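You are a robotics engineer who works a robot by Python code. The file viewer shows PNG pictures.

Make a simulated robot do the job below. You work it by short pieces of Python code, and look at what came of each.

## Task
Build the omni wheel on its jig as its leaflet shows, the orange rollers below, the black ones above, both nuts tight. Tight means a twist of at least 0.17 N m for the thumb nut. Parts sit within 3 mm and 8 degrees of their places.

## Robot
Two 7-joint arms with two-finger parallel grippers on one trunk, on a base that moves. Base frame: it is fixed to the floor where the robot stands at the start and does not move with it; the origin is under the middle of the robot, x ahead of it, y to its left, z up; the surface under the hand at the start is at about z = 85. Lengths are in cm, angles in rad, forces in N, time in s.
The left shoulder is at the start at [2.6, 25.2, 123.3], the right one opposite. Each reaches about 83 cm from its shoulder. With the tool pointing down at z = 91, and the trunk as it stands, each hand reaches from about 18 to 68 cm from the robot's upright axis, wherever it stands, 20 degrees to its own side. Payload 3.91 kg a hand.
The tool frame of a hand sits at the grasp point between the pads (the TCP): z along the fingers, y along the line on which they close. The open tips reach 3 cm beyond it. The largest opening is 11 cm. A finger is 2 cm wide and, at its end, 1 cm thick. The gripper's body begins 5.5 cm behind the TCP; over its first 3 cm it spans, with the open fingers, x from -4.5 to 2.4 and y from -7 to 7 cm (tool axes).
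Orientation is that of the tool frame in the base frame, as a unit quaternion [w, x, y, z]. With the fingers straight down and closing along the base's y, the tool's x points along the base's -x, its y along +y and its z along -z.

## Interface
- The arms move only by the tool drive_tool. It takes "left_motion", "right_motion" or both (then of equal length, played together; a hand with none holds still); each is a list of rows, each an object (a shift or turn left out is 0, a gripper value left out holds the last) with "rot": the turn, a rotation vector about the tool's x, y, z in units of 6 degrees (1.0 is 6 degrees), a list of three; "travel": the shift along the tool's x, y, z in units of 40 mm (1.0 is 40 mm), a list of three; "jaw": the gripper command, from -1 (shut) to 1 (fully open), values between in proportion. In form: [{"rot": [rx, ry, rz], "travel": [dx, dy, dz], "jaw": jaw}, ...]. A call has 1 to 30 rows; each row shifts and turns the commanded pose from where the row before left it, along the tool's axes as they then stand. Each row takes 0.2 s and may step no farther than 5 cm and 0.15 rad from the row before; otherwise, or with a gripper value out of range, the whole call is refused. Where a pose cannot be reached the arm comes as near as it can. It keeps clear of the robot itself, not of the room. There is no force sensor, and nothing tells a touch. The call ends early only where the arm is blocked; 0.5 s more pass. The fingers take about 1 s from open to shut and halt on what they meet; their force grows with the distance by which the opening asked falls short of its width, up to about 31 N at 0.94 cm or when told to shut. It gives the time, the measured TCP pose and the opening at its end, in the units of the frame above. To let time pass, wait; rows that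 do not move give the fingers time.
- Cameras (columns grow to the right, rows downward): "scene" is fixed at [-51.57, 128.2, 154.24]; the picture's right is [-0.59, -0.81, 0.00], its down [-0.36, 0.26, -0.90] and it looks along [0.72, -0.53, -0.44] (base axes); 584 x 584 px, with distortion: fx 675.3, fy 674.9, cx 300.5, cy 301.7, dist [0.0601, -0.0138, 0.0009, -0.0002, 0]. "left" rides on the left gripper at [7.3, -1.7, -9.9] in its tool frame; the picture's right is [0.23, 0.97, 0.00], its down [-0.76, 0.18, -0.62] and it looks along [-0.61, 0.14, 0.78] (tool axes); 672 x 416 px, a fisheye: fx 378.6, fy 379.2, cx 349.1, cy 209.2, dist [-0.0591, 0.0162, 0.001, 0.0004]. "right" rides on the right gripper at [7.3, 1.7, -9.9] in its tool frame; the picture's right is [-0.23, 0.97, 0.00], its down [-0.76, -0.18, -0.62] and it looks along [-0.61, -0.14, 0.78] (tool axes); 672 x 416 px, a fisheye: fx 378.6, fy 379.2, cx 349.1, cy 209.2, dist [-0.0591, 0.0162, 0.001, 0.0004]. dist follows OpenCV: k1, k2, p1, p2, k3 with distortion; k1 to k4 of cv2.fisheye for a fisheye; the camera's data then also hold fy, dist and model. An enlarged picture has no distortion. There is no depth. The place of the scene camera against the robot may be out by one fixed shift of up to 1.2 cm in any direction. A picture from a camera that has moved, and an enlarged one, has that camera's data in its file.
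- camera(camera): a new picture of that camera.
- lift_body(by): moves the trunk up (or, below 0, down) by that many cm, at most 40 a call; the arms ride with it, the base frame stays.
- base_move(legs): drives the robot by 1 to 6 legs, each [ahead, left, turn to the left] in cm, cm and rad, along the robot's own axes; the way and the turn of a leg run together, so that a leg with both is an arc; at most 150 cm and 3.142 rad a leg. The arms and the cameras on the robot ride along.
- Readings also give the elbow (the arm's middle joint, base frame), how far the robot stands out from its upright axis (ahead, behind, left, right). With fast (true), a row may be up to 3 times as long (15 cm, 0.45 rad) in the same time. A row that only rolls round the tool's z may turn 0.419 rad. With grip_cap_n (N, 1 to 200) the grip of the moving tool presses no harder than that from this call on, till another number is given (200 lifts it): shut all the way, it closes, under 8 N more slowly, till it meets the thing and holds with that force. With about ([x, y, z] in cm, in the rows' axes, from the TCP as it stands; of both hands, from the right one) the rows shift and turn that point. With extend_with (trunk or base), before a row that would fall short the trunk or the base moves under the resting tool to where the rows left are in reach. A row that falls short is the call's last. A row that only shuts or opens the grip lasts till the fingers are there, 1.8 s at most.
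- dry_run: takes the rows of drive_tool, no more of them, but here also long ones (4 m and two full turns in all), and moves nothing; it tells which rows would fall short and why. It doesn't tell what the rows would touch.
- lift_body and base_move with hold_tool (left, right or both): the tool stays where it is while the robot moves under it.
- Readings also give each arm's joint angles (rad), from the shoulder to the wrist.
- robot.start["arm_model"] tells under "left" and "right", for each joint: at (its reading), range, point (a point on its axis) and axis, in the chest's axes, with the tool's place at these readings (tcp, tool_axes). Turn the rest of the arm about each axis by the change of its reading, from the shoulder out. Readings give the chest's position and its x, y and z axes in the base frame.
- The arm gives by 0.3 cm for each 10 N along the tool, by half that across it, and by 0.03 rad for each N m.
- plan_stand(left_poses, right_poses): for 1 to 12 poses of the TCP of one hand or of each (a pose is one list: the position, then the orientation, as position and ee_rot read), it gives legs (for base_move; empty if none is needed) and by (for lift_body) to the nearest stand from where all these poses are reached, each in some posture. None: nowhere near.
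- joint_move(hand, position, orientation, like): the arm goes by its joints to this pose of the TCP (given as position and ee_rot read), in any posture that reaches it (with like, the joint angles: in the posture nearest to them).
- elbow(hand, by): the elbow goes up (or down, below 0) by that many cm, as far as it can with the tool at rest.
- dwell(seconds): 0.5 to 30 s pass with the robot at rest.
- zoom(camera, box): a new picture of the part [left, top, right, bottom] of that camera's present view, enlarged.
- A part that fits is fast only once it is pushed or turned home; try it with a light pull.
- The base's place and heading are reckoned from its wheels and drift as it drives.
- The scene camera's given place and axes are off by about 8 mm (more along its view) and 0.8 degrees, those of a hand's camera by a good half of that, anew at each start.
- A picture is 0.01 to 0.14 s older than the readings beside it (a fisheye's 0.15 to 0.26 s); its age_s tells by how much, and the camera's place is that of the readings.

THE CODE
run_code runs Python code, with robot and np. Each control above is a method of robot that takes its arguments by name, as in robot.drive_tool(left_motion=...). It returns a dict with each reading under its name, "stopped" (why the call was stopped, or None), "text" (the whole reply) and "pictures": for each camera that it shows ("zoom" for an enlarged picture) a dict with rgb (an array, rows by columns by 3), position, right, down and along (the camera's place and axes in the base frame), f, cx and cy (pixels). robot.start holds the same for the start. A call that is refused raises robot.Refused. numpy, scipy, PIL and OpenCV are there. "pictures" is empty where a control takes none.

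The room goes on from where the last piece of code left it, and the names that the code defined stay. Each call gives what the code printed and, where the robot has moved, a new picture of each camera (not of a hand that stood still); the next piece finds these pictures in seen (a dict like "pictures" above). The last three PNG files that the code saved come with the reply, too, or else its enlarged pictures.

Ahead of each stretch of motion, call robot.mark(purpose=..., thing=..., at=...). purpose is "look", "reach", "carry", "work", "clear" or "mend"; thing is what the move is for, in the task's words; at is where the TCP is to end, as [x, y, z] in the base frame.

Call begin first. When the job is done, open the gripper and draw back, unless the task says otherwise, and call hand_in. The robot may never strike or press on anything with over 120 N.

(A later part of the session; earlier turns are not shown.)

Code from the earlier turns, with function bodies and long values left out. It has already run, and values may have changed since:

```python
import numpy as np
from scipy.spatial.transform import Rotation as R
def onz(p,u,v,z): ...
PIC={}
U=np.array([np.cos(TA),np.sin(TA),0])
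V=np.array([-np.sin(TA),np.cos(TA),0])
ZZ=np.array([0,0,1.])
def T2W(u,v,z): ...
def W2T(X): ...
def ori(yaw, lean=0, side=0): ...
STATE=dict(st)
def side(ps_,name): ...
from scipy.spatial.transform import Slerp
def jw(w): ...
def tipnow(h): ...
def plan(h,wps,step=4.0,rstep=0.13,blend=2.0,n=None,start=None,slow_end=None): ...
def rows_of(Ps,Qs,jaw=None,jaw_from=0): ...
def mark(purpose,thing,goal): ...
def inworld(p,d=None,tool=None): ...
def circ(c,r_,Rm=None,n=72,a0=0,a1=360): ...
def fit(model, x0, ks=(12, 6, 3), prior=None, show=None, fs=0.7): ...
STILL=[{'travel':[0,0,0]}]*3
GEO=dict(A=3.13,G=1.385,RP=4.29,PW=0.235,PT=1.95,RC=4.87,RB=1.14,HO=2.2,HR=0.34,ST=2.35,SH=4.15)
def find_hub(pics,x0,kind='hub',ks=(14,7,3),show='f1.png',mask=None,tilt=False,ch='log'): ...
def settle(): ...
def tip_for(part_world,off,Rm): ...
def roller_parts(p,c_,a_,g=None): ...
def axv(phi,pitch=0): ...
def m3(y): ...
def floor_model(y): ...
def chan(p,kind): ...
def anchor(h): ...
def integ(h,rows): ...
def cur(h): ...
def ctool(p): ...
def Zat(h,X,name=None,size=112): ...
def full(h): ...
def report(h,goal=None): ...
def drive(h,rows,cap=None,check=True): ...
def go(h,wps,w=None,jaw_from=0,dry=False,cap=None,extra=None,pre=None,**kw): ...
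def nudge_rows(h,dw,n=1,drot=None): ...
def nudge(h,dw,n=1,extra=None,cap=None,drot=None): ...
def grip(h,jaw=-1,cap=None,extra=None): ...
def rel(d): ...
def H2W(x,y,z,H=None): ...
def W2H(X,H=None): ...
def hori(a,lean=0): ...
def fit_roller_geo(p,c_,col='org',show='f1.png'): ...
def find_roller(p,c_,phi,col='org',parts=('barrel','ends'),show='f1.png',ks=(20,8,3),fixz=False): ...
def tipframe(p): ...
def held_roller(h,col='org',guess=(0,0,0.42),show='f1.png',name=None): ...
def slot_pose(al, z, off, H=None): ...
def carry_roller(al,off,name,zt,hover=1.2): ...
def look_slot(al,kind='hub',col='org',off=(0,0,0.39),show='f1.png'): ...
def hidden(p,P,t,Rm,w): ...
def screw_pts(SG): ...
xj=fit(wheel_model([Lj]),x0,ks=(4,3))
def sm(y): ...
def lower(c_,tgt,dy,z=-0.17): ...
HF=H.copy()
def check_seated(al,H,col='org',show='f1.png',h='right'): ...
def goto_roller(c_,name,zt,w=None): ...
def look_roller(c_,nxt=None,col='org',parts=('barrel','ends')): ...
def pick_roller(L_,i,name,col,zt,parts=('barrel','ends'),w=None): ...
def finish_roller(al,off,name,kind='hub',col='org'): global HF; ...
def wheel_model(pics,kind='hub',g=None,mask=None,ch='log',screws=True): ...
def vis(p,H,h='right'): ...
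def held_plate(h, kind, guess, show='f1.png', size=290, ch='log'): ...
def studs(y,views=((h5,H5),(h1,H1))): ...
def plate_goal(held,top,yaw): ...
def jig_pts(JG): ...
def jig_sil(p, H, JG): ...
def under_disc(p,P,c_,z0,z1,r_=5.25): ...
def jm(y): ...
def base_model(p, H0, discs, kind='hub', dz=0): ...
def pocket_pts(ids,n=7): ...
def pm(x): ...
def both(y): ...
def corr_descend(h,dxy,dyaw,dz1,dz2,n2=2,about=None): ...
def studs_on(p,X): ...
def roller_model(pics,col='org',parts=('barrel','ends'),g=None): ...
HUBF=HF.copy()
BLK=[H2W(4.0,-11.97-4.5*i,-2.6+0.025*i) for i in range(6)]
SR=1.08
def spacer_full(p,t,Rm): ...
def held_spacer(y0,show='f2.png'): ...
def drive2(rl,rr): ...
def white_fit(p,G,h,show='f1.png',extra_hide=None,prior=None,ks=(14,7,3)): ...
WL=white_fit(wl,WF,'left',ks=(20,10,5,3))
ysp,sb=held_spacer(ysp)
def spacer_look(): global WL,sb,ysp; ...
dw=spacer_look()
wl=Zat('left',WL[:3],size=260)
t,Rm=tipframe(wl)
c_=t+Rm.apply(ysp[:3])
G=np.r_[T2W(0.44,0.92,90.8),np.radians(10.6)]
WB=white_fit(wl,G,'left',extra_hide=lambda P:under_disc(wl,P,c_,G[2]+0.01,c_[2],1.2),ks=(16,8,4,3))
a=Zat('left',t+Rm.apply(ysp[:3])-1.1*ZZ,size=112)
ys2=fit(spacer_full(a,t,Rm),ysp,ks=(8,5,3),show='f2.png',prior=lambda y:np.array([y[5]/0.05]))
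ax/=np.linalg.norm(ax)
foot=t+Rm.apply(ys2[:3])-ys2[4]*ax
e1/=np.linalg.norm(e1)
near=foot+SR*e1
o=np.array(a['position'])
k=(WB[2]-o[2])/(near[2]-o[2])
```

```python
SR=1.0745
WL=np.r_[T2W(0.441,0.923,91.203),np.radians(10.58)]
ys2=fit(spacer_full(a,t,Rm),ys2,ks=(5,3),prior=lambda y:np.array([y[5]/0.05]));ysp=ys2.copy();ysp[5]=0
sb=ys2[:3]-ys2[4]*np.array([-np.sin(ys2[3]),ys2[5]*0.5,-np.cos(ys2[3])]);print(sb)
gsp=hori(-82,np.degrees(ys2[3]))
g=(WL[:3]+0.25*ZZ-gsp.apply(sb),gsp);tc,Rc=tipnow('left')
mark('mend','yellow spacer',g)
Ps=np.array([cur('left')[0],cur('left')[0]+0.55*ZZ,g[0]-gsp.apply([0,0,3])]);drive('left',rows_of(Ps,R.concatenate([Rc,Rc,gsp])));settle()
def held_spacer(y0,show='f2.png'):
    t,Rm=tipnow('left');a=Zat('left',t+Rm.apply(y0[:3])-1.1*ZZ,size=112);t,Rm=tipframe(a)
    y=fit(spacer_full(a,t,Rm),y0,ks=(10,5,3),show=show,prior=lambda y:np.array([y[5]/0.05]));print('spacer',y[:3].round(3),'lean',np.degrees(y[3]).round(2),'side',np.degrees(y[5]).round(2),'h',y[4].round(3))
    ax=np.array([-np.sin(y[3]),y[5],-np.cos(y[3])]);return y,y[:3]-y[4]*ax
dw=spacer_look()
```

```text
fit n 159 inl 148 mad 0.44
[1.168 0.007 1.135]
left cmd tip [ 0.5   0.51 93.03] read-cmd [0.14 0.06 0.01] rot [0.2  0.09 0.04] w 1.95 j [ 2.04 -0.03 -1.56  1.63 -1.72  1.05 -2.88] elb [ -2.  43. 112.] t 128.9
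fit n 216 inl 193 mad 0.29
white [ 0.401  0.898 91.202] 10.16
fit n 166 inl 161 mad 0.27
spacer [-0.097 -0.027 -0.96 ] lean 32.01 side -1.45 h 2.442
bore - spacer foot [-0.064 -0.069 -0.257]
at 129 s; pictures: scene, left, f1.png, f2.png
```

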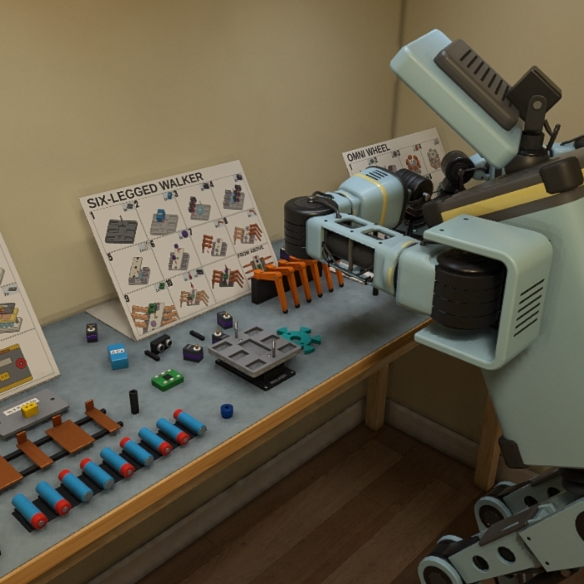

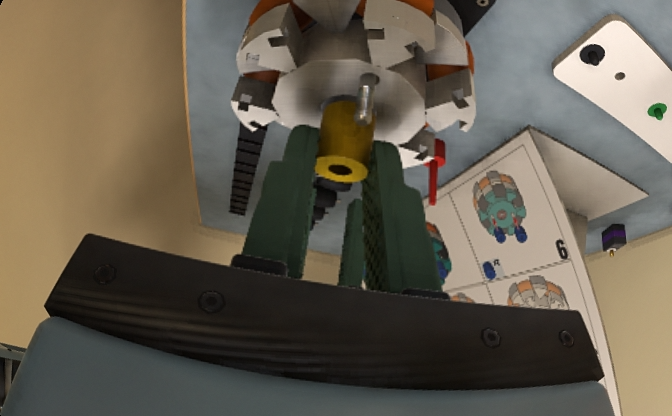

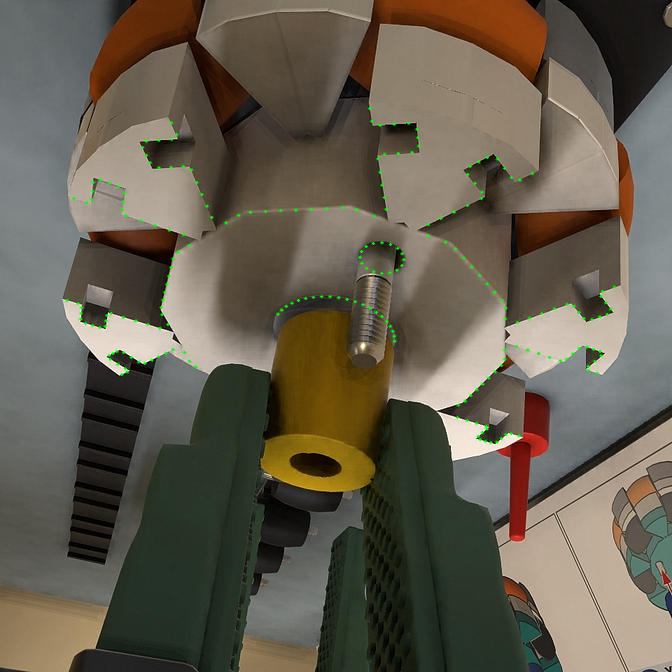

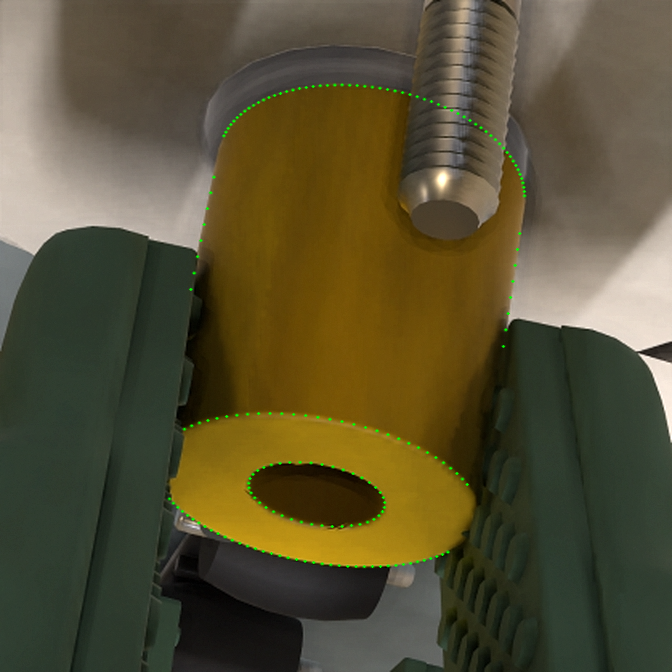

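```python
nudge('left',np.r_[dw[:2],-0.13]);settle()
dw=spacer_look()
```

```text
left cmd tip [ 0.43  0.44 92.9 ] read-cmd [-0.01  0.06  0.15] rot [0.2  0.09 0.04] w 1.95 j [ 2.04 -0.03 -1.57  1.63 -1.72  1.05 -2.88] elb [ -2.  43. 112.] t 129.8
fit n 211 inl 188 mad 0.26
white [ 0.423  0.925 91.176] 10.23
fit n 162 inl 159 mad 0.27
spacer [-0.087 -0.027 -0.984] lean 32.02 side -1.48 h 2.442
bore - spacer foot [ 0.023  0.008 -0.168]
at 130 s; pictures: scene, f1.png, f2.png
```

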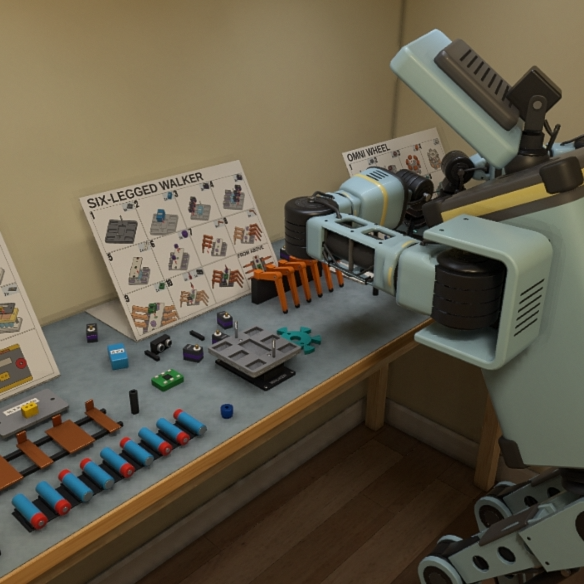

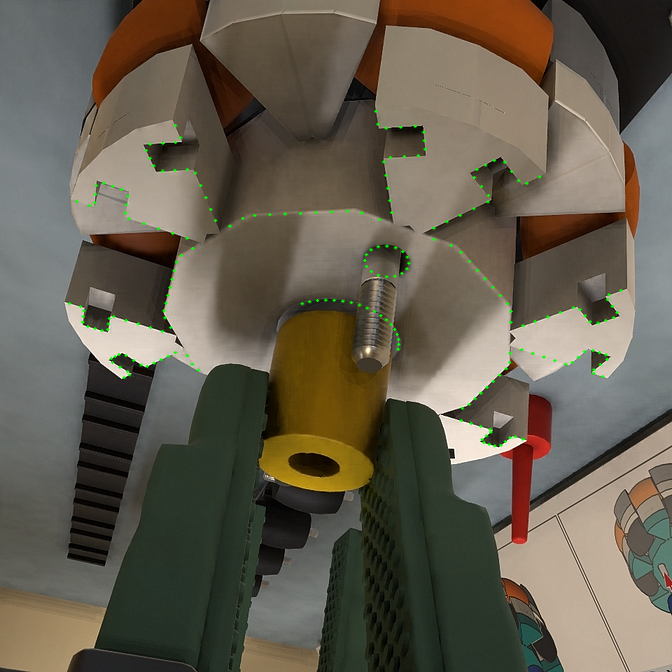

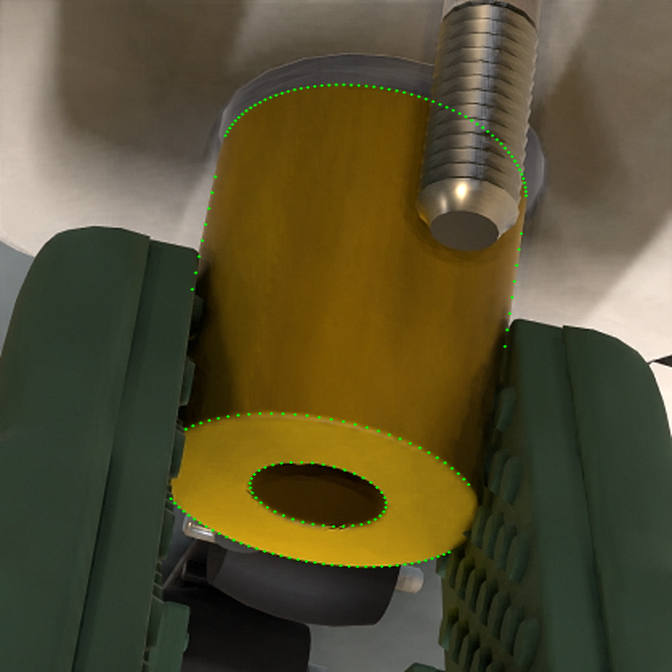

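```python
nudge('left',0.015*U-0.55*ZZ,n=3);settle()
def spacer_look(ks=(10,5,3)):
    global WL,ysp,sb
    wl=Zat('left',WL[:3],size=260);t,Rm=tipframe(wl);c_=t+Rm.apply(ysp[:3])
    WL=white_fit(wl,WL,'left',extra_hide=lambda P:under_disc(wl,P,c_,max(c_[2]-2.5,WL[2]+0.01),c_[2],1.2),ks=ks)
    print('top - bore',rel(c_-WL[:3]));side([Zat('left',c_-1.1*ZZ)],'s.png')
spacer_look((25,14,7,3))
```

```text
left cmd tip [ 0.45  0.44 92.35] read-cmd [-0.01  0.03  0.01] rot [0.2  0.09 0.04] w 1.95 j [ 2.03 -0.03 -1.57  1.63 -1.74  1.04 -2.88] elb [ -2.  42. 111.] t 131.3
fit n 203 inl 186 mad 0.4
white [ 0.468  0.973 91.242] 10.3
top - bore [-0.113 -0.105  1.994]
at 132 s; pictures: scene, left, f1.png, s.png
```

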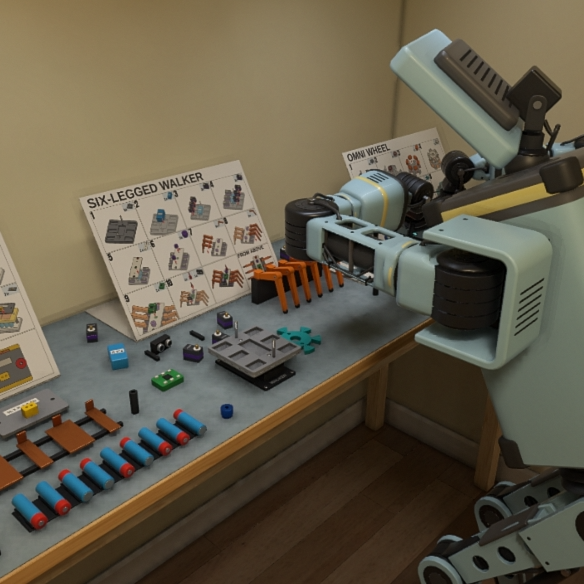

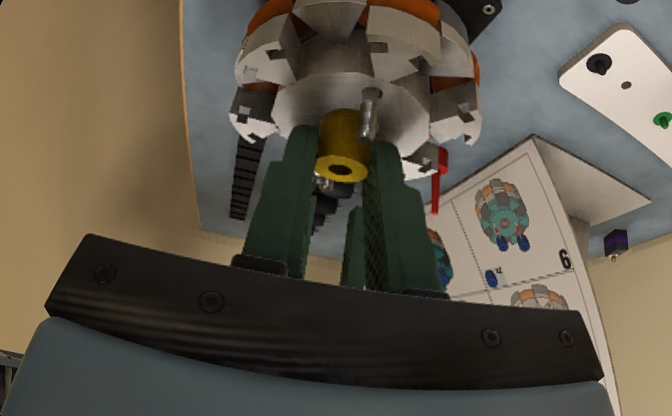

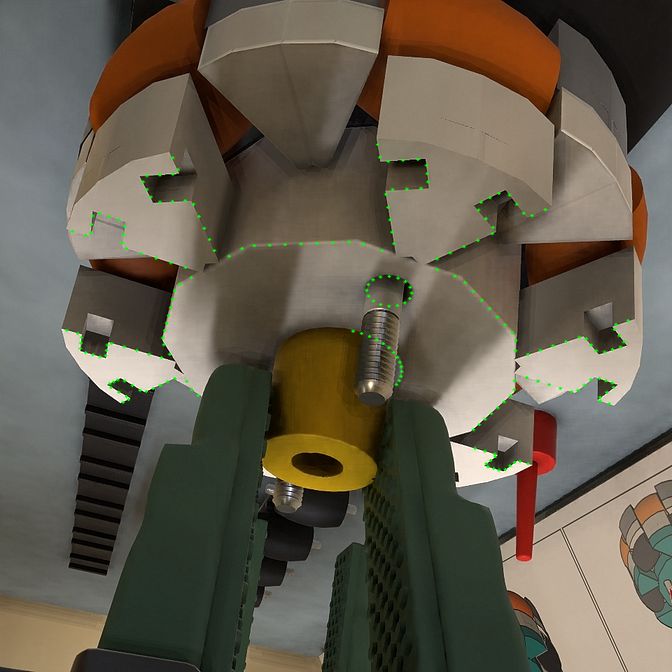

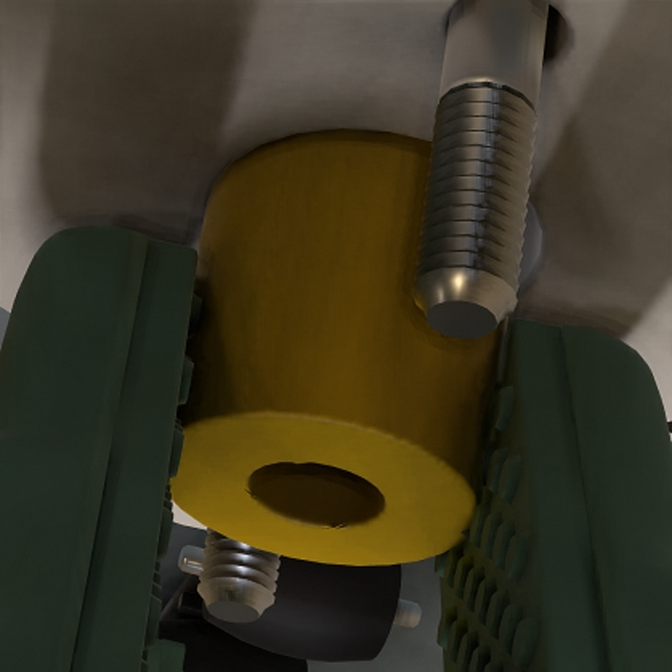

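```python
mark('carry','yellow spacer',(tipnow('left')[0]-0.45*ZZ,tipnow('left')[1]))
nudge('left',0.08*U+0.06*V-0.45*ZZ,n=2,extra=STILL[:1])
mark('clear','yellow spacer',tipnow('left'))
grip('left',jw(3.2),extra=STILL)
wl=Zat('left',WL[:3],size=260);WL=white_fit(wl,WL,'left',show=None)
a=Zat('left',WL[:3]);x=fit(lambda y:[(a,*circ(y,SR),'yel',1),(a,*circ(y,0.45),'gray',-1)],WL[:3]+0.15*ZZ,ks=(20,10,5,3),show='f2.png');print('spacer top - plate',rel(x-WL[:3]))
```

```text
left cmd tip [ 0.53  0.5  91.9 ] read-cmd [-0.01  0.22  0.06] rot [0.2  0.09 0.04] w 1.95 j [ 2.02 -0.03 -1.58  1.63 -1.74  1.04 -2.88] elb [ -2.  43. 111.] t 132.6
left cmd tip [ 0.53  0.5  91.9 ] read-cmd [-0.02  0.21  0.05] rot [0.2  0.09 0.04] w 3.18 j [ 2.02 -0.03 -1.58  1.63 -1.74  1.04 -2.88] elb [ -2.  43. 111.] t 133.8
fit n 238 inl 214 mad 0.48
white [ 0.46   0.949 91.188] 10.32
fit n 97 inl 88 mad 0.48
spacer top - plate [ 0.022 -0.027  0.136]
at 134 s; pictures: scene, left, f2.png
```

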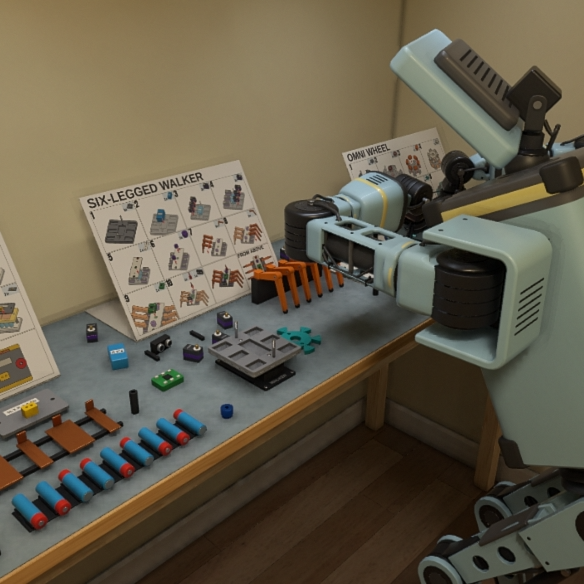

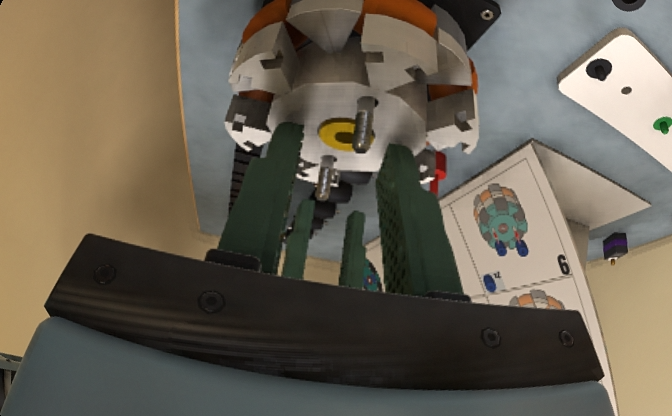

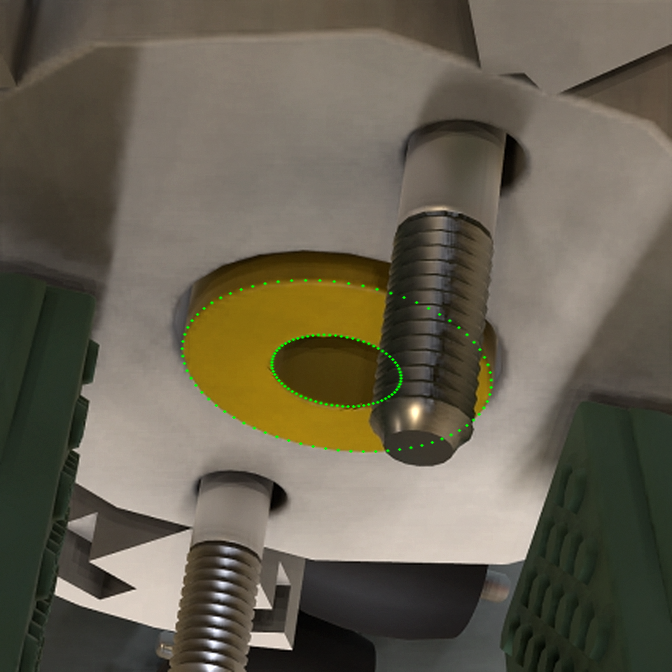

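```python
GEO['teal']={**GEO['white']}
Lt=inworld(PIC['L0teal']);zt=xj[2]-3.95+0.85
c_=onz(Lt,309,372,zt);h1_=onz(Lt,355,310,zt);h2_=onz(Lt,263,431,zt);at=np.arctan2(*(h2_-h1_)[1::-1])-np.pi/2
xt=find_hub([Lt],np.r_[c_,at],'teal',ks=(8,4,3),show='f1.png',ch='gray')
names=['A','G','RB','ST','HR']
y_=fit(lambda y:wheel_model([Lt],'teal',g={**GEO['teal'],**dict(zip(names,y))},ch='gray')(xt),[GEO['teal'][n] for n in names],ks=(4,3));print(dict(zip(names,y_.round(3))))
print('rel hub',W2H(xt[:3],xj),np.degrees(xt[3]-xj[3]))
yaw_=np.degrees(np.arctan2(*(xt[:3]-Lt['position'])[1::-1]))
print('thick',fit(lambda y:[(Lt,*circ(xt[:3]-y[0]*ZZ,1.15,R.from_euler('z',yaw_,degrees=True),a0=-50,a1=50,n=24),'gray',0)],[0.85],ks=(8,5,3)))
a=Zat('right',BLK[1],'R28k',size=130);xk=find_roller(a,BLK[1],HF[3],'blk',show='f2.png',fixz=True,ks=(12,6,3));print(W2H(xk[:3]),np.degrees(xk[3]-HF[3]))
xk=find_roller(a,xk[:3],HF[3],'blk',show=None,ks=(6,3));print(W2H(xk[:3]),np.degrees(xk[3]-HF[3]))
```

```text
fit n 234 inl 232 mad 0.25
teal [ 3.47  39.758 85.986] [-91.872]
fit n 234 inl 232 mad 0.25
{'A': np.float64(3.134), 'G': np.float64(1.384), 'RB': np.float64(1.147), 'ST': np.float64(2.346), 'HR': np.float64(0.355)}
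rel hub [ 3.777 39.484 -2.955] -102.03239409061811
fit n 24 inl 24 mad 0.02
thick [0.872]
fit n 64 inl 63 mad 0.55
[  4.069 -16.412  -2.575] 0.16899261416249473
fit n 64 inl 63 mad 0.58
fit n 63 inl 62 mad 0.2
[  4.061 -16.441  -2.636] 0.37569597438319213
at 134 s; pictures: f1.png, f2.png
```

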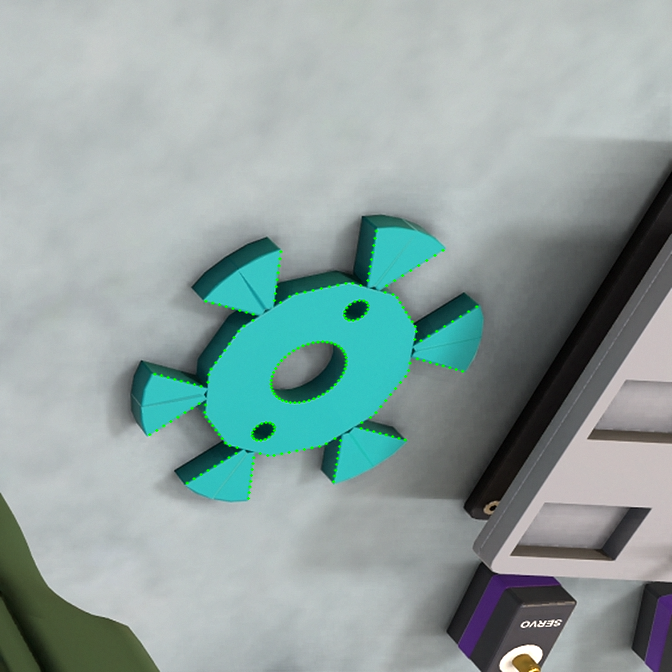

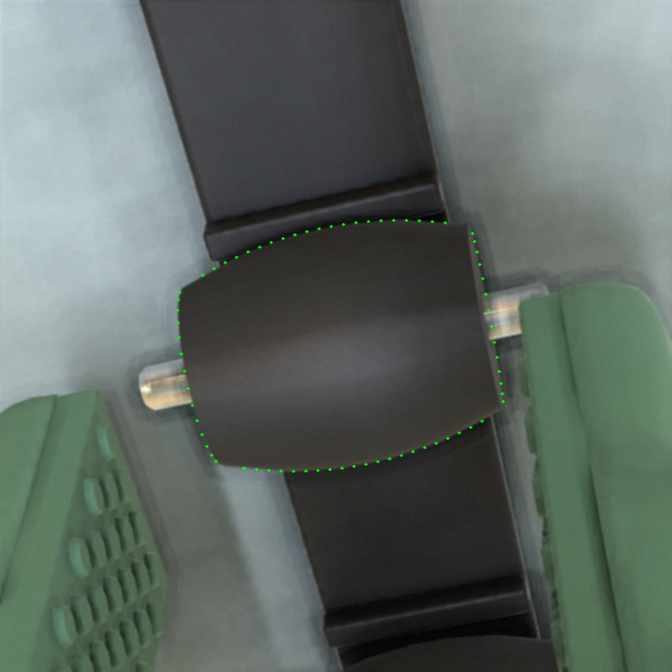

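```python
TP=np.r_[H2W(3.777,39.484,-3.0),HF[3]+np.radians(77.97)]
gt=hori(47.97);tL,RL=tipnow('left');gL=(TP[:3]+1.1*ZZ,gt)
wl_=[(tL+4.0*ZZ+0.8*V,RL),(tL+7*ZZ+12*V,hori(-45,20)),(TP[:3]+9*ZZ-5*V,hori(35,0)),(TP[:3]+4*ZZ,gt),gL]
PL,QL=plan('left',wl_,blend=3.5,step=4.5,rstep=0.145);rl=rows_of(PL,QL,jw(7.4),6);print(len(rl))
BLK[1]=xk[:3].copy();BLK[1][2]+=0.02
PR,QR=plan('right',[(BLK[1]+0.42*ZZ,hori(-90))],step=1.0);rr=rows_of(PR,QR)
mark('reach','teal top plate',(TP[:3]-0.4*ZZ,gt))
drive2(rl,[{'travel':[0,0,0]}]*(len(rl)-len(rr))+rr);settle()
x,o,xn=look_roller(BLK[1],BLK[0],'blk')
tl=Zat('left',TP[:3],'L29t',size=270);TP=find_hub([tl],TP,'teal',mask=vis(tl,TP,'left'),ks=(20,10,5,3),ch='gray',show='f3.png');t,Rm=tipframe(tl);print(Rm.inv().apply(TP[:3]-t))
```

```text
20
left cmd tip [ 3.72 40.4  87.  ] read-cmd [-0.08  0.05  0.15] rot [-0.21  0.14 -0.02] w 7.39 j [ 2.1   0.78 -1.74  2.01 -1.59  1.44 -1.09] elb [-10.  68. 113.] t 138.3
right cmd tip [  4.75 -15.52  86.71] read-cmd [-0.06  0.02 -0.17] rot [ 0.31  0.19 -0.06] w 3.29 j [ 2.16  1.22 -1.81  1.96 -1.58  1.43 -0.83] elb [-19. -34. 113.] t 138.3
fit n 62 inl 59 mad 0.4
fit n 62 inl 61 mad 0.28
roller [  4.12 -16.45  -2.58] in tip frame [-0.007  0.059  0.388] yaw 0.4
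fit n 15 inl 12 mad 0.56
next [  4.18 -11.92  -2.58]
fit n 215 inl 206 mad 0.43
teal [ 3.626 40.346 85.88 ] [88.551]
[0.098 0.043 1.125]
at 139 s; pictures: scene, right, left, f1.png, f2.png, f3.png
```

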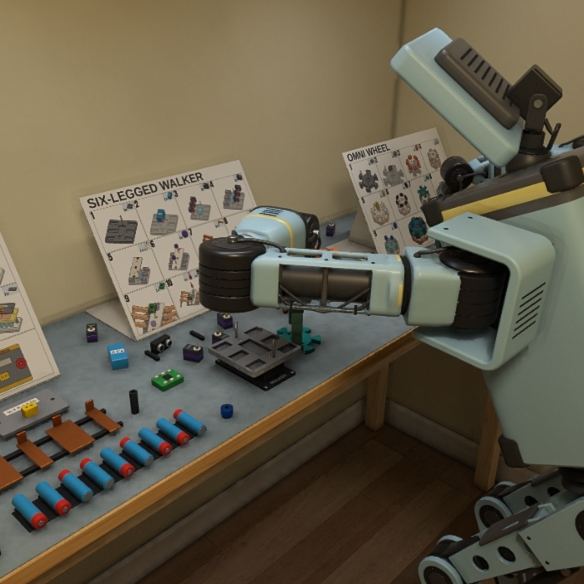

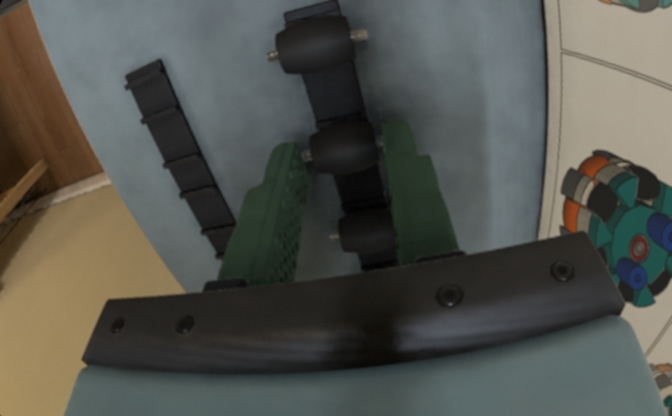

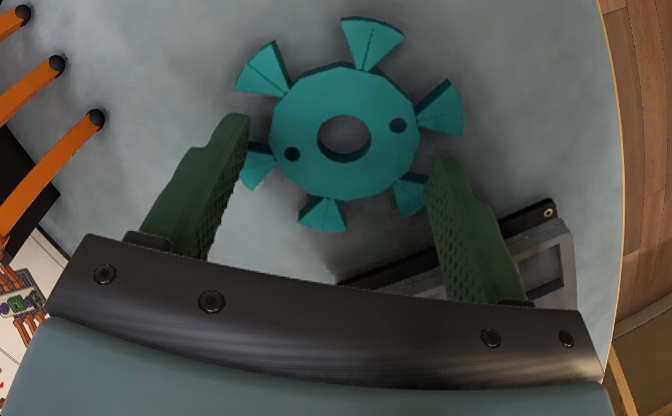

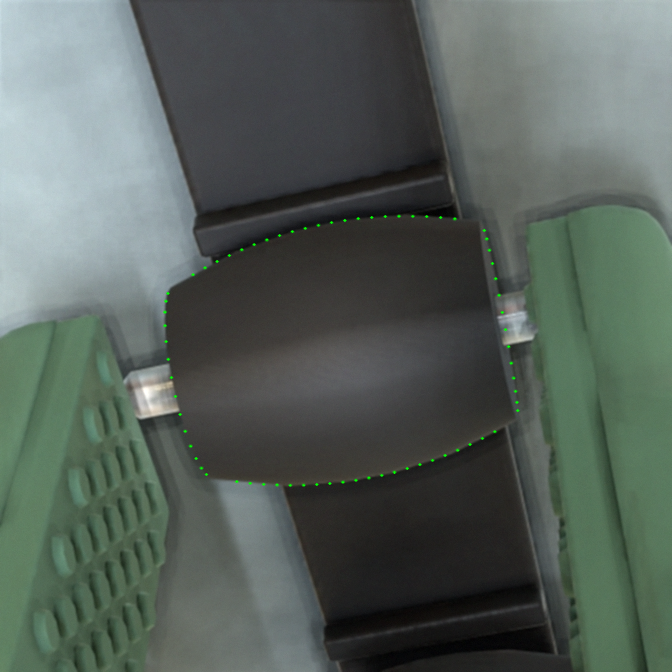

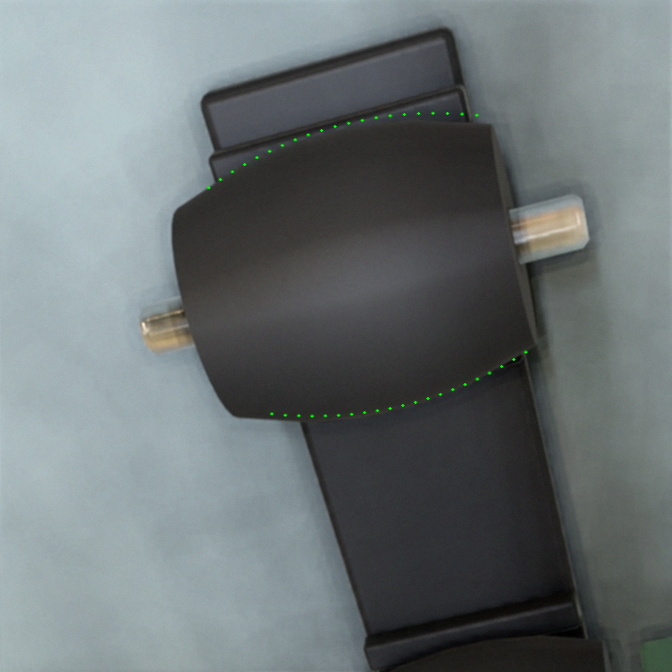

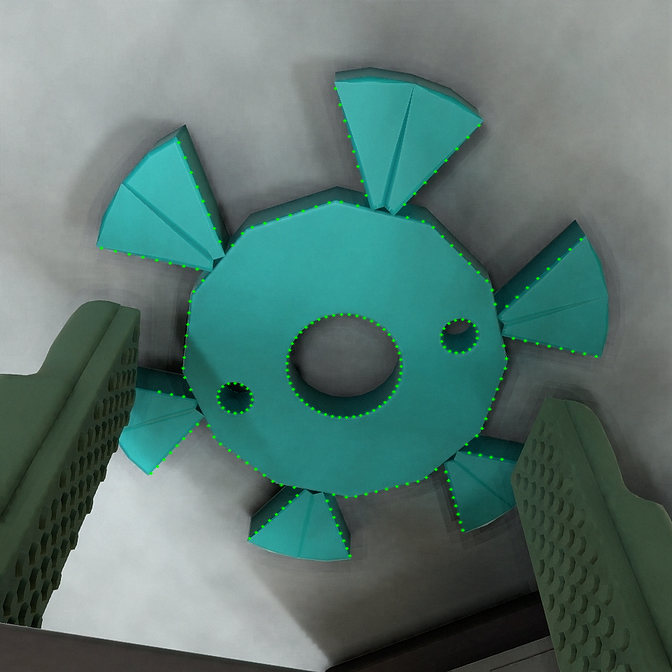

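```python
HF=np.r_[T2W(0.42,0.86,91.15),np.radians(10.4)]
def hori(a,lean=0): return ori(np.degrees(HUBF[3])+a,lean)
def held_roller(h,col='org',guess=(0,0,0.42),show='f1.png',name=None):
    t,Rm=tipnow(h);c_=t+Rm.apply(guess);a=Zat(h,c_,name,size=120);t,Rm=tipframe(a);ay=Rm.apply([0,1,0])
    def m(y): return roller_model([a],col,('barrel',))(np.r_[t+Rm.apply([y[0],0,y[1]]),np.arctan2(ay[1],ay[0])+y[2]])
    y=fit(m,[guess[0],guess[2],0],ks=(9,5,3),show=show,prior=lambda y:np.r_[np.full(9,(y[1]-guess[2])/0.06),np.full(4,y[2]/0.02)]);print('held x,z,yaw',y[:2].round(3),np.degrees(y[2]).round(2));return np.array([y[0],0,y[1]])
def look_slot(al,kind='white',col='blk',off=(0,0,0.39),show='f1.png'):
    s_=H2W(2.5*np.cos(np.radians(al)),2.5*np.sin(np.radians(al)),0);hp=Zat('right',s_,size=280)
    t,Rm=tipframe(hp);c0=t+Rm.apply(off)
    def fm(P):
        Wp=R.from_euler('z',HF[3]).apply(P)+HF[:3];o=np.array(hp['position']);d_=Wp-o;d_/=np.linalg.norm(d_,axis=1)[:,None]
        v=~hidden(hp,Wp,t,Rm,STATE['right_width'])&(np.linalg.norm(P[:,:2],axis=1)>1.3)
        for s in(-0.7,0,0.7): v&=np.linalg.norm(np.cross(d_,c0+Rm.apply([0,s,0])-o),axis=1)>1.1
        return v
    H=fit(wheel_model([hp],'white',mask=fm,ch='gray'),HF,ks=(9,5,3),show=show,prior=lambda x:np.r_[np.full(3,(x[2]-HF[2])/0.15),np.full(3,(x[3]-HF[3])/0.008)]);print('white',W2T(H[:3]),np.degrees(H[3]).round(2))
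    o=held_roller('right',col,guess=off,show='f2.png')
    c_=t+Rm.apply(o);tgt=H2W(4.3*np.cos(np.radians(al)),4.3*np.sin(np.radians(al)),0,H)
    e=R.from_euler('z',-(H[3]+np.radians(al))).apply(c_-tgt);ax_=Rm.apply([1,0,0]);dy=(np.arctan2(ax_[1],ax_[0])-H[3]-np.radians(al)+np.pi/2)%np.pi-np.pi/2
    print('roller - slot (radial,tang,z)',e.round(3),'yaw',np.degrees(dy).round(2));return H,o,c_,tgt,dy,e
def carry_roller(al,off,name,zt,hover=1.25):
    t,Rm=tipnow('right');g=slot_pose(al,hover,off);mark('carry',name,slot_pose(al,-0.2,off))
    zc=HF[2]+zt+off[2];d_=g[0]-t;d_[2]=0;u_=d_/np.linalg.norm(d_)
    wp=[(np.r_[t[:2],t[2]+3.0],Rm),(np.r_[(t+u_*min(4,np.linalg.norm(d_)*0.25))[:2],zc],Slerp([0,1],R.concatenate([Rm,g[1]]))(0.3)),(np.r_[g[0][:2],zc],g[1]),g]
    go('right',wp,blend=2.4,step=4.2);settle()
BLK[0]=np.r_[H2W(4.12,-11.95,-2.59,HUBF)]
mark('reach','black roller',tipnow('right'))
grip('right',-1,cap=14,extra=STILL[:2])
hr=(held_roller('right','blk',guess=(o[0],0,o[2]),show=None)+np.array([o[0],0,o[2]]))/2
assert 2.42<STATE['right_width']<2.64
carry_roller(60,hr,'black roller',3.8)
LS=look_slot(60,off=hr)
```

```text
right cmd tip [  4.75 -15.52  86.71] read-cmd [-0.06  0.01 -0.2 ] rot [ 0.23  0.1  -0.06] w 2.54 j [ 2.16  1.22 -1.81  1.96 -1.59  1.42 -0.83] elb [-19. -34. 113.] t 139.9
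fit n 53 inl 50 mad 0.23
held x,z,yaw [-0.017  0.393] 0.62
right cmd tip [ 2.52  4.62 92.79] read-cmd [ 0.04  0.19 -0.  ] rot [ 0.07 -0.09 -0.19] w 2.54 j [ 2.3   0.74 -1.75  2.07 -1.43  1.47  0.26] elb [ -8. -24. 118.] t 142.1
fit n 70 inl 63 mad 0.26
white [ 0.474  0.788 91.149] 10.53
fit n 54 inl 53 mad 0.45
held x,z,yaw [-0.019  0.405] 0.51
roller - slot (radial,tang,z) [0.03  0.072 1.237] yaw -0.09
at 143 s; pictures: scene, right, f1.png, f2.png
```

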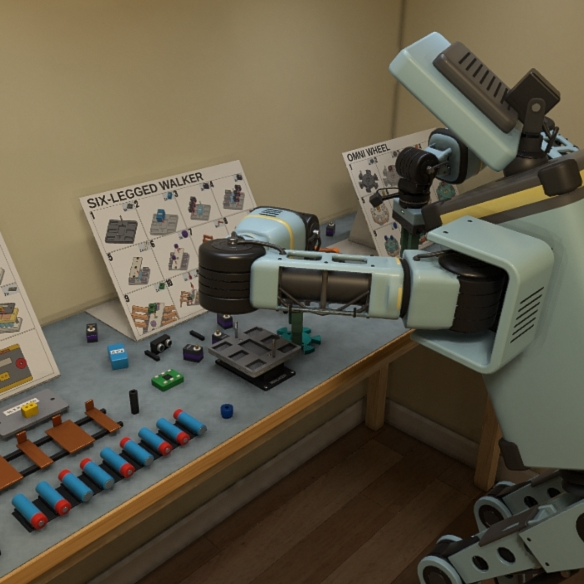

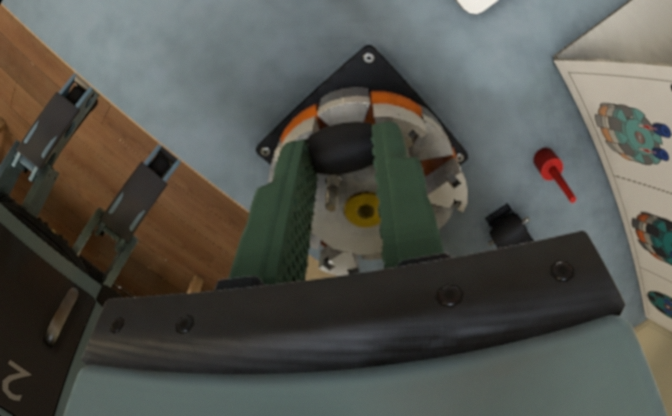

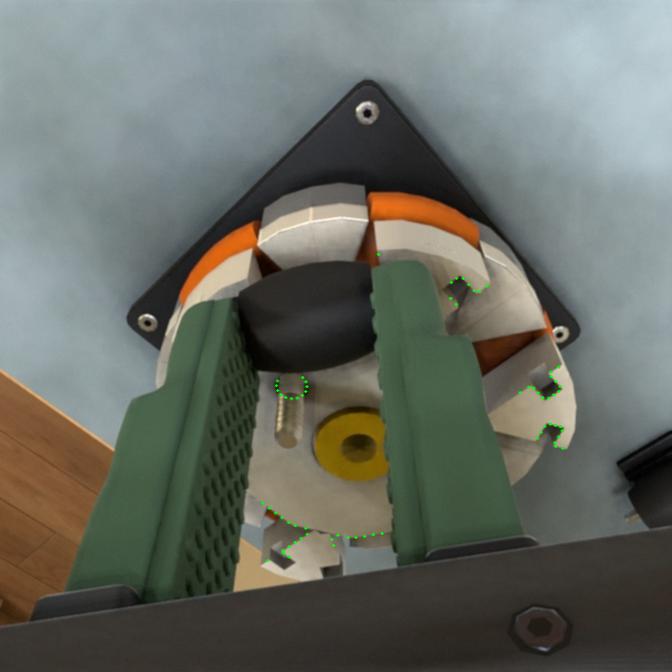

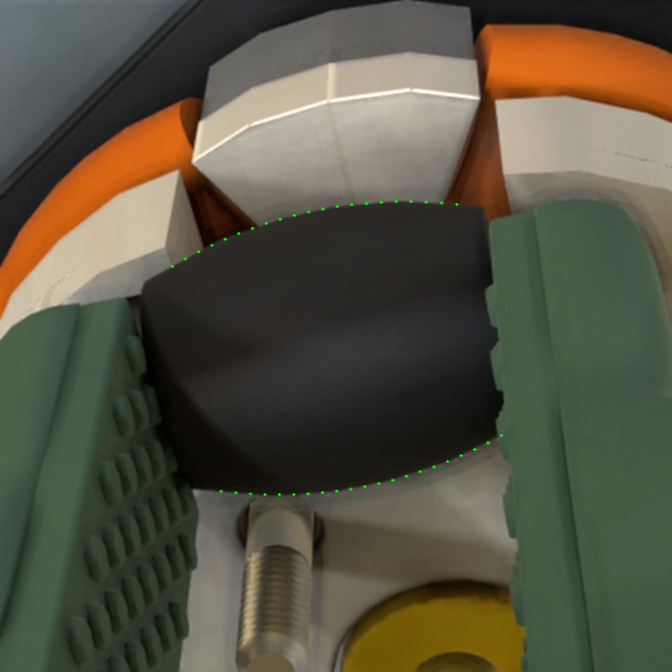

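```python
def pick_black(i,zt):
    goto_roller(BLK[i]+0.02*ZZ,'black roller',zt)
    x,o,_=look_roller(BLK[i],None,'blk')
    if not(abs(o[0])<0.25 and abs(o[1])<0.27 and 0.29<o[2]<0.53): raise RuntimeError('roller not where expected')
    d_=x-BLK[i]
    for j in range(6): BLK[j]=BLK[j]+0.5*d_
    if abs(o[1])>0.12: drive('right',[{'travel':[0,o[1]/4,0]},{'jaw':-1}]+STILL[:2])
    else: grip('right',-1,extra=STILL[:2])
    if not 2.42<STATE['right_width']<2.64: raise RuntimeError('bad width')
    o2=held_roller('right','blk',guess=(o[0],0,o[2]),show=None);return (o2+np.array([o[0],0,o[2]]))/2
for j in range(2,6): BLK[j]=H2W(4.12,-16.45-4.49*(j-1),-2.59+0.025*(j-1),HUBF)
finish_roller(60,hr,'black roller','white','blk')
hr=pick_black(0,2.9)
carry_roller(120,hr,'black roller',3.8)
LS=look_slot(120,off=hr)
```

```text
right cmd tip [ 2.57  4.56 91.38] read-cmd [0.05 0.06 0.07] rot [-0.   -0.   -0.19] w 2.54 j [ 2.27  0.74 -1.77  2.07 -1.46  1.45  0.26] elb [ -8. -24. 117.] t 143.5
fit n 44 inl 41 mad 0.21
white [ 0.442  0.869 91.168] 10.22
fit n 49 inl 45 mad 0.25
held x,z,yaw [-0.02   0.399] 0.28
roller - slot (radial,tang,z) [-0.055 -0.045 -0.183] yaw 0.06
right cmd tip [ 2.57  4.56 91.38] read-cmd [0.05 0.06 0.1 ] rot [ 0.07 -0.09 -0.19] w 3.26 j [ 2.27  0.74 -1.77  2.07 -1.46  1.45  0.26] elb [ -8. -24. 117.] t 145.0
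fit n 40 inl 33 mad 0.48
fit n 41 inl 41 mad 0.2
seated 60 [-0.037 -0.026 -0.08 ] 0.2
right cmd tip [  4.75 -11.03  86.73] read-cmd [-0.14 -0.07 -0.05] rot [ 0.23  0.1  -0.22] w 3.26 j [ 2.14  1.13 -1.79  2.   -1.59  1.42 -0.69] elb [-17. -33. 113.] t 147.1
fit n 53 inl 45 mad 0.47
fit n 65 inl 63 mad 0.28
roller [  4.17 -11.82  -4.74] in tip frame [0.121 0.001 0.321] yaw 0.2
right cmd tip [  4.75 -11.03  86.73] read-cmd [-0.12 -0.06 -0.07] rot [ 0.23  0.1  -0.38] w 2.52 j [ 2.14  1.13 -1.79  2.   -1.59  1.42 -0.69] elb [-17. -33. 113.] t 148.7
fit n 52 inl 52 mad 0.26
held x,z,yaw [0.102 0.319] 0.59
right cmd tip [-1.71  4.47 92.73] read-cmd [ 0.16  0.21 -0.2 ] rot [ 0.31 -0.14 -0.47] w 2.52 j [ 2.27  0.79 -1.72  2.22 -1.46  1.48 -0.66] elb [ -9. -25. 117.] t 150.8
fit n 73 inl 72 mad 0.22
white [ 0.419  0.847 91.189] 10.5
fit n 54 inl 50 mad 0.59
held x,z,yaw [0.086 0.355] 0.68
roller - slot (radial,tang,z) [-0.017 -0.036  1.185] yaw -0.49
at 151 s; pictures: scene, right, f3.png, f1.png, f2.png
```

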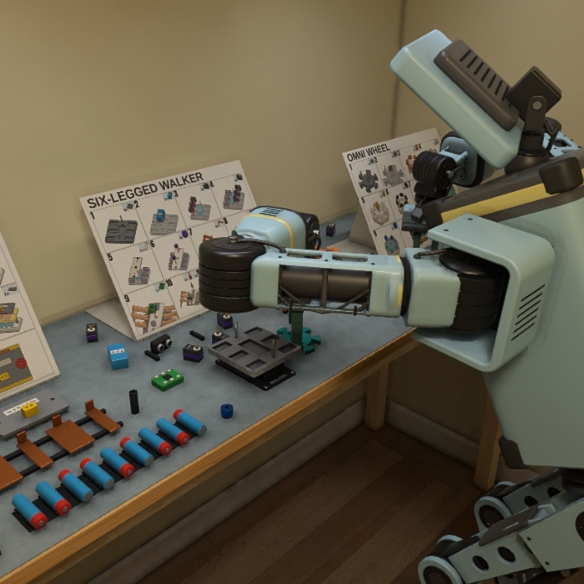

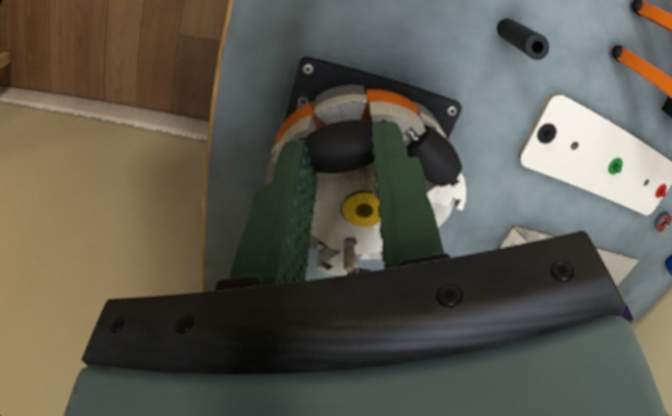

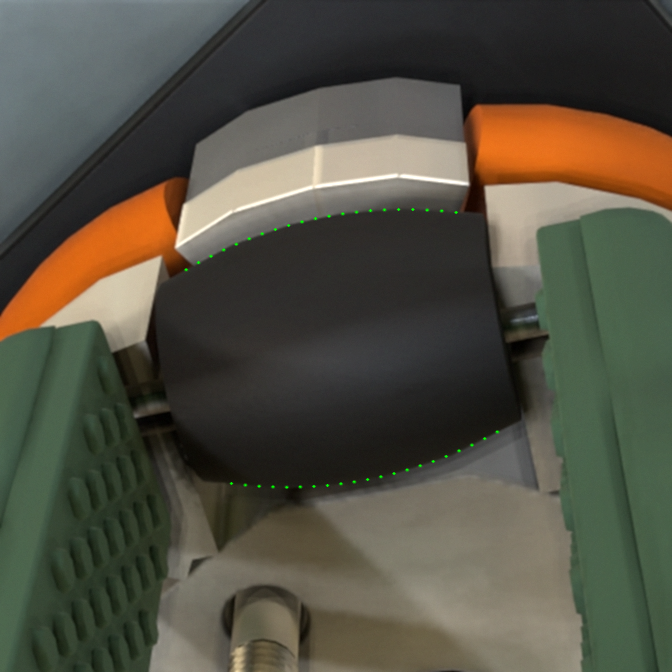

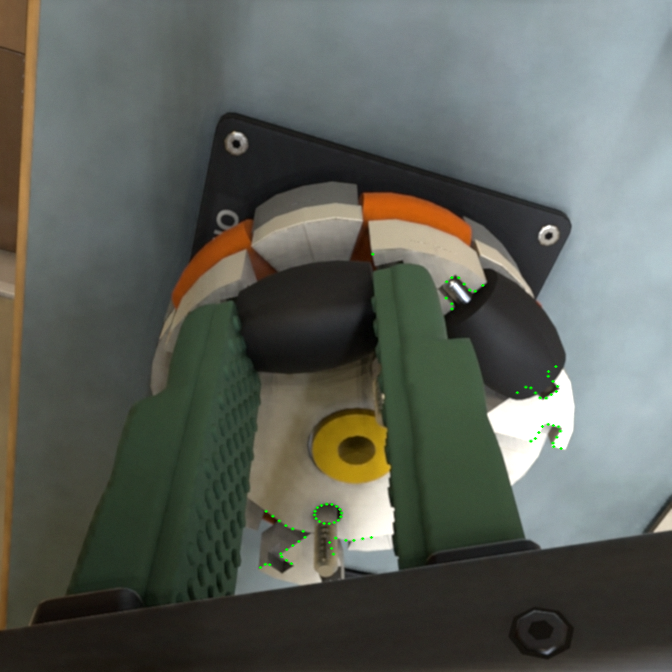

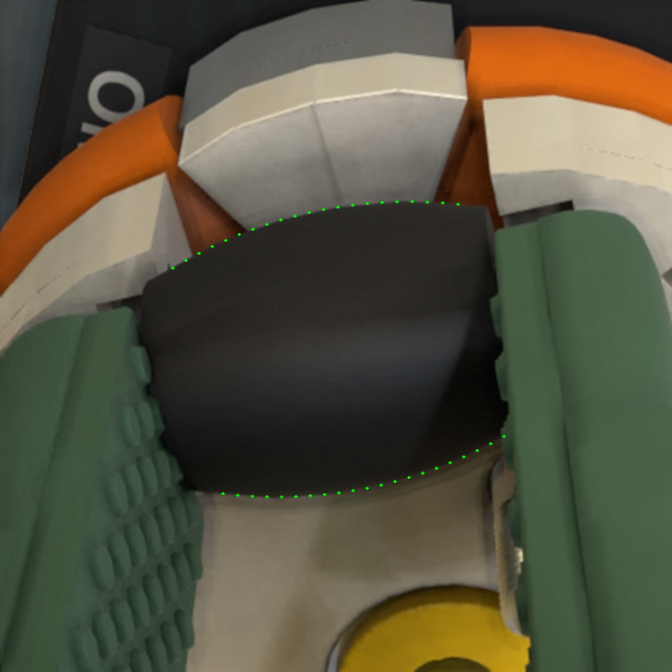

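```python
finish_roller(120,hr,'black roller','white','blk')
BLK[2]+=0.04*ZZ
hr=pick_black(2,2.9)
carry_roller(180,hr,'black roller',3.8)
LS=look_slot(180,off=hr)
```

```text
right cmd tip [-1.75  4.46 91.37] read-cmd [0.03 0.07 0.04] rot [ 0.31 -0.14 -0.34] w 2.52 j [ 2.24  0.79 -1.74  2.23 -1.49  1.46 -0.67] elb [ -9. -26. 116.] t 152.2
fit n 43 inl 41 mad 0.22
white [ 0.416  0.902 91.124] 10.36
fit n 47 inl 47 mad 0.26
held x,z,yaw [0.093 0.334] 0.19
roller - slot (radial,tang,z) [-0.04   0.037 -0.084] yaw 0.19
right cmd tip [-1.75  4.46 91.37] read-cmd [0.03 0.08 0.04] rot [ 0.31 -0.14 -0.34] w 3.23 j [ 2.24  0.79 -1.74  2.23 -1.49  1.46 -0.67] elb [ -9. -26. 116.] t 153.6
fit n 38 inl 37 mad 0.34
fit n 41 inl 38 mad 0.29
seated 120 [-0.013  0.046 -0.04 ] 0.4
right cmd tip [  4.86 -19.96  86.85] read-cmd [-0.21  0.07  0.21] rot [ 0.18 -0.15 -0.22] w 3.23 j [ 2.14  1.3  -1.76  1.91 -1.59  1.45 -0.95] elb [-22. -35. 113.] t 156.1
fit n 46 inl 38 mad 0.6
fit n 45 inl 41 mad 0.34
roller [  4.26 -20.96  -4.64] in tip frame [-0.059  0.089  0.348] yaw 2.7
right cmd tip [  4.86 -19.96  86.85] read-cmd [-0.19  0.06  0.19] rot [ 0.18 -0.15 -0.22] w 2.52 j [ 2.14  1.3  -1.76  1.91 -1.59  1.45 -0.95] elb [-22. -35. 112.] t 157.7
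fit n 34 inl 34 mad 0.24
held x,z,yaw [-0.065  0.35 ] 1.42
right cmd tip [-3.94  0.83 92.74] read-cmd [ 0.02 -0.13 -0.08] rot [ 0.44  0.27 -0.12] w 2.52 j [ 2.26  0.94 -1.69  2.33 -1.45  1.51 -1.76] elb [-12. -29. 116.] t 161.2
fit n 55 inl 55 mad 0.21
white [ 0.375  0.976 91.129] 10.32
fit n 46 inl 33 mad 0.67
held x,z,yaw [-0.197  0.66 ] 0.67
roller - slot (radial,tang,z) [-0.181  0.089  0.951] yaw -0.19
at 162 s; pictures: scene, right, f3.png, f1.png, f2.png
```

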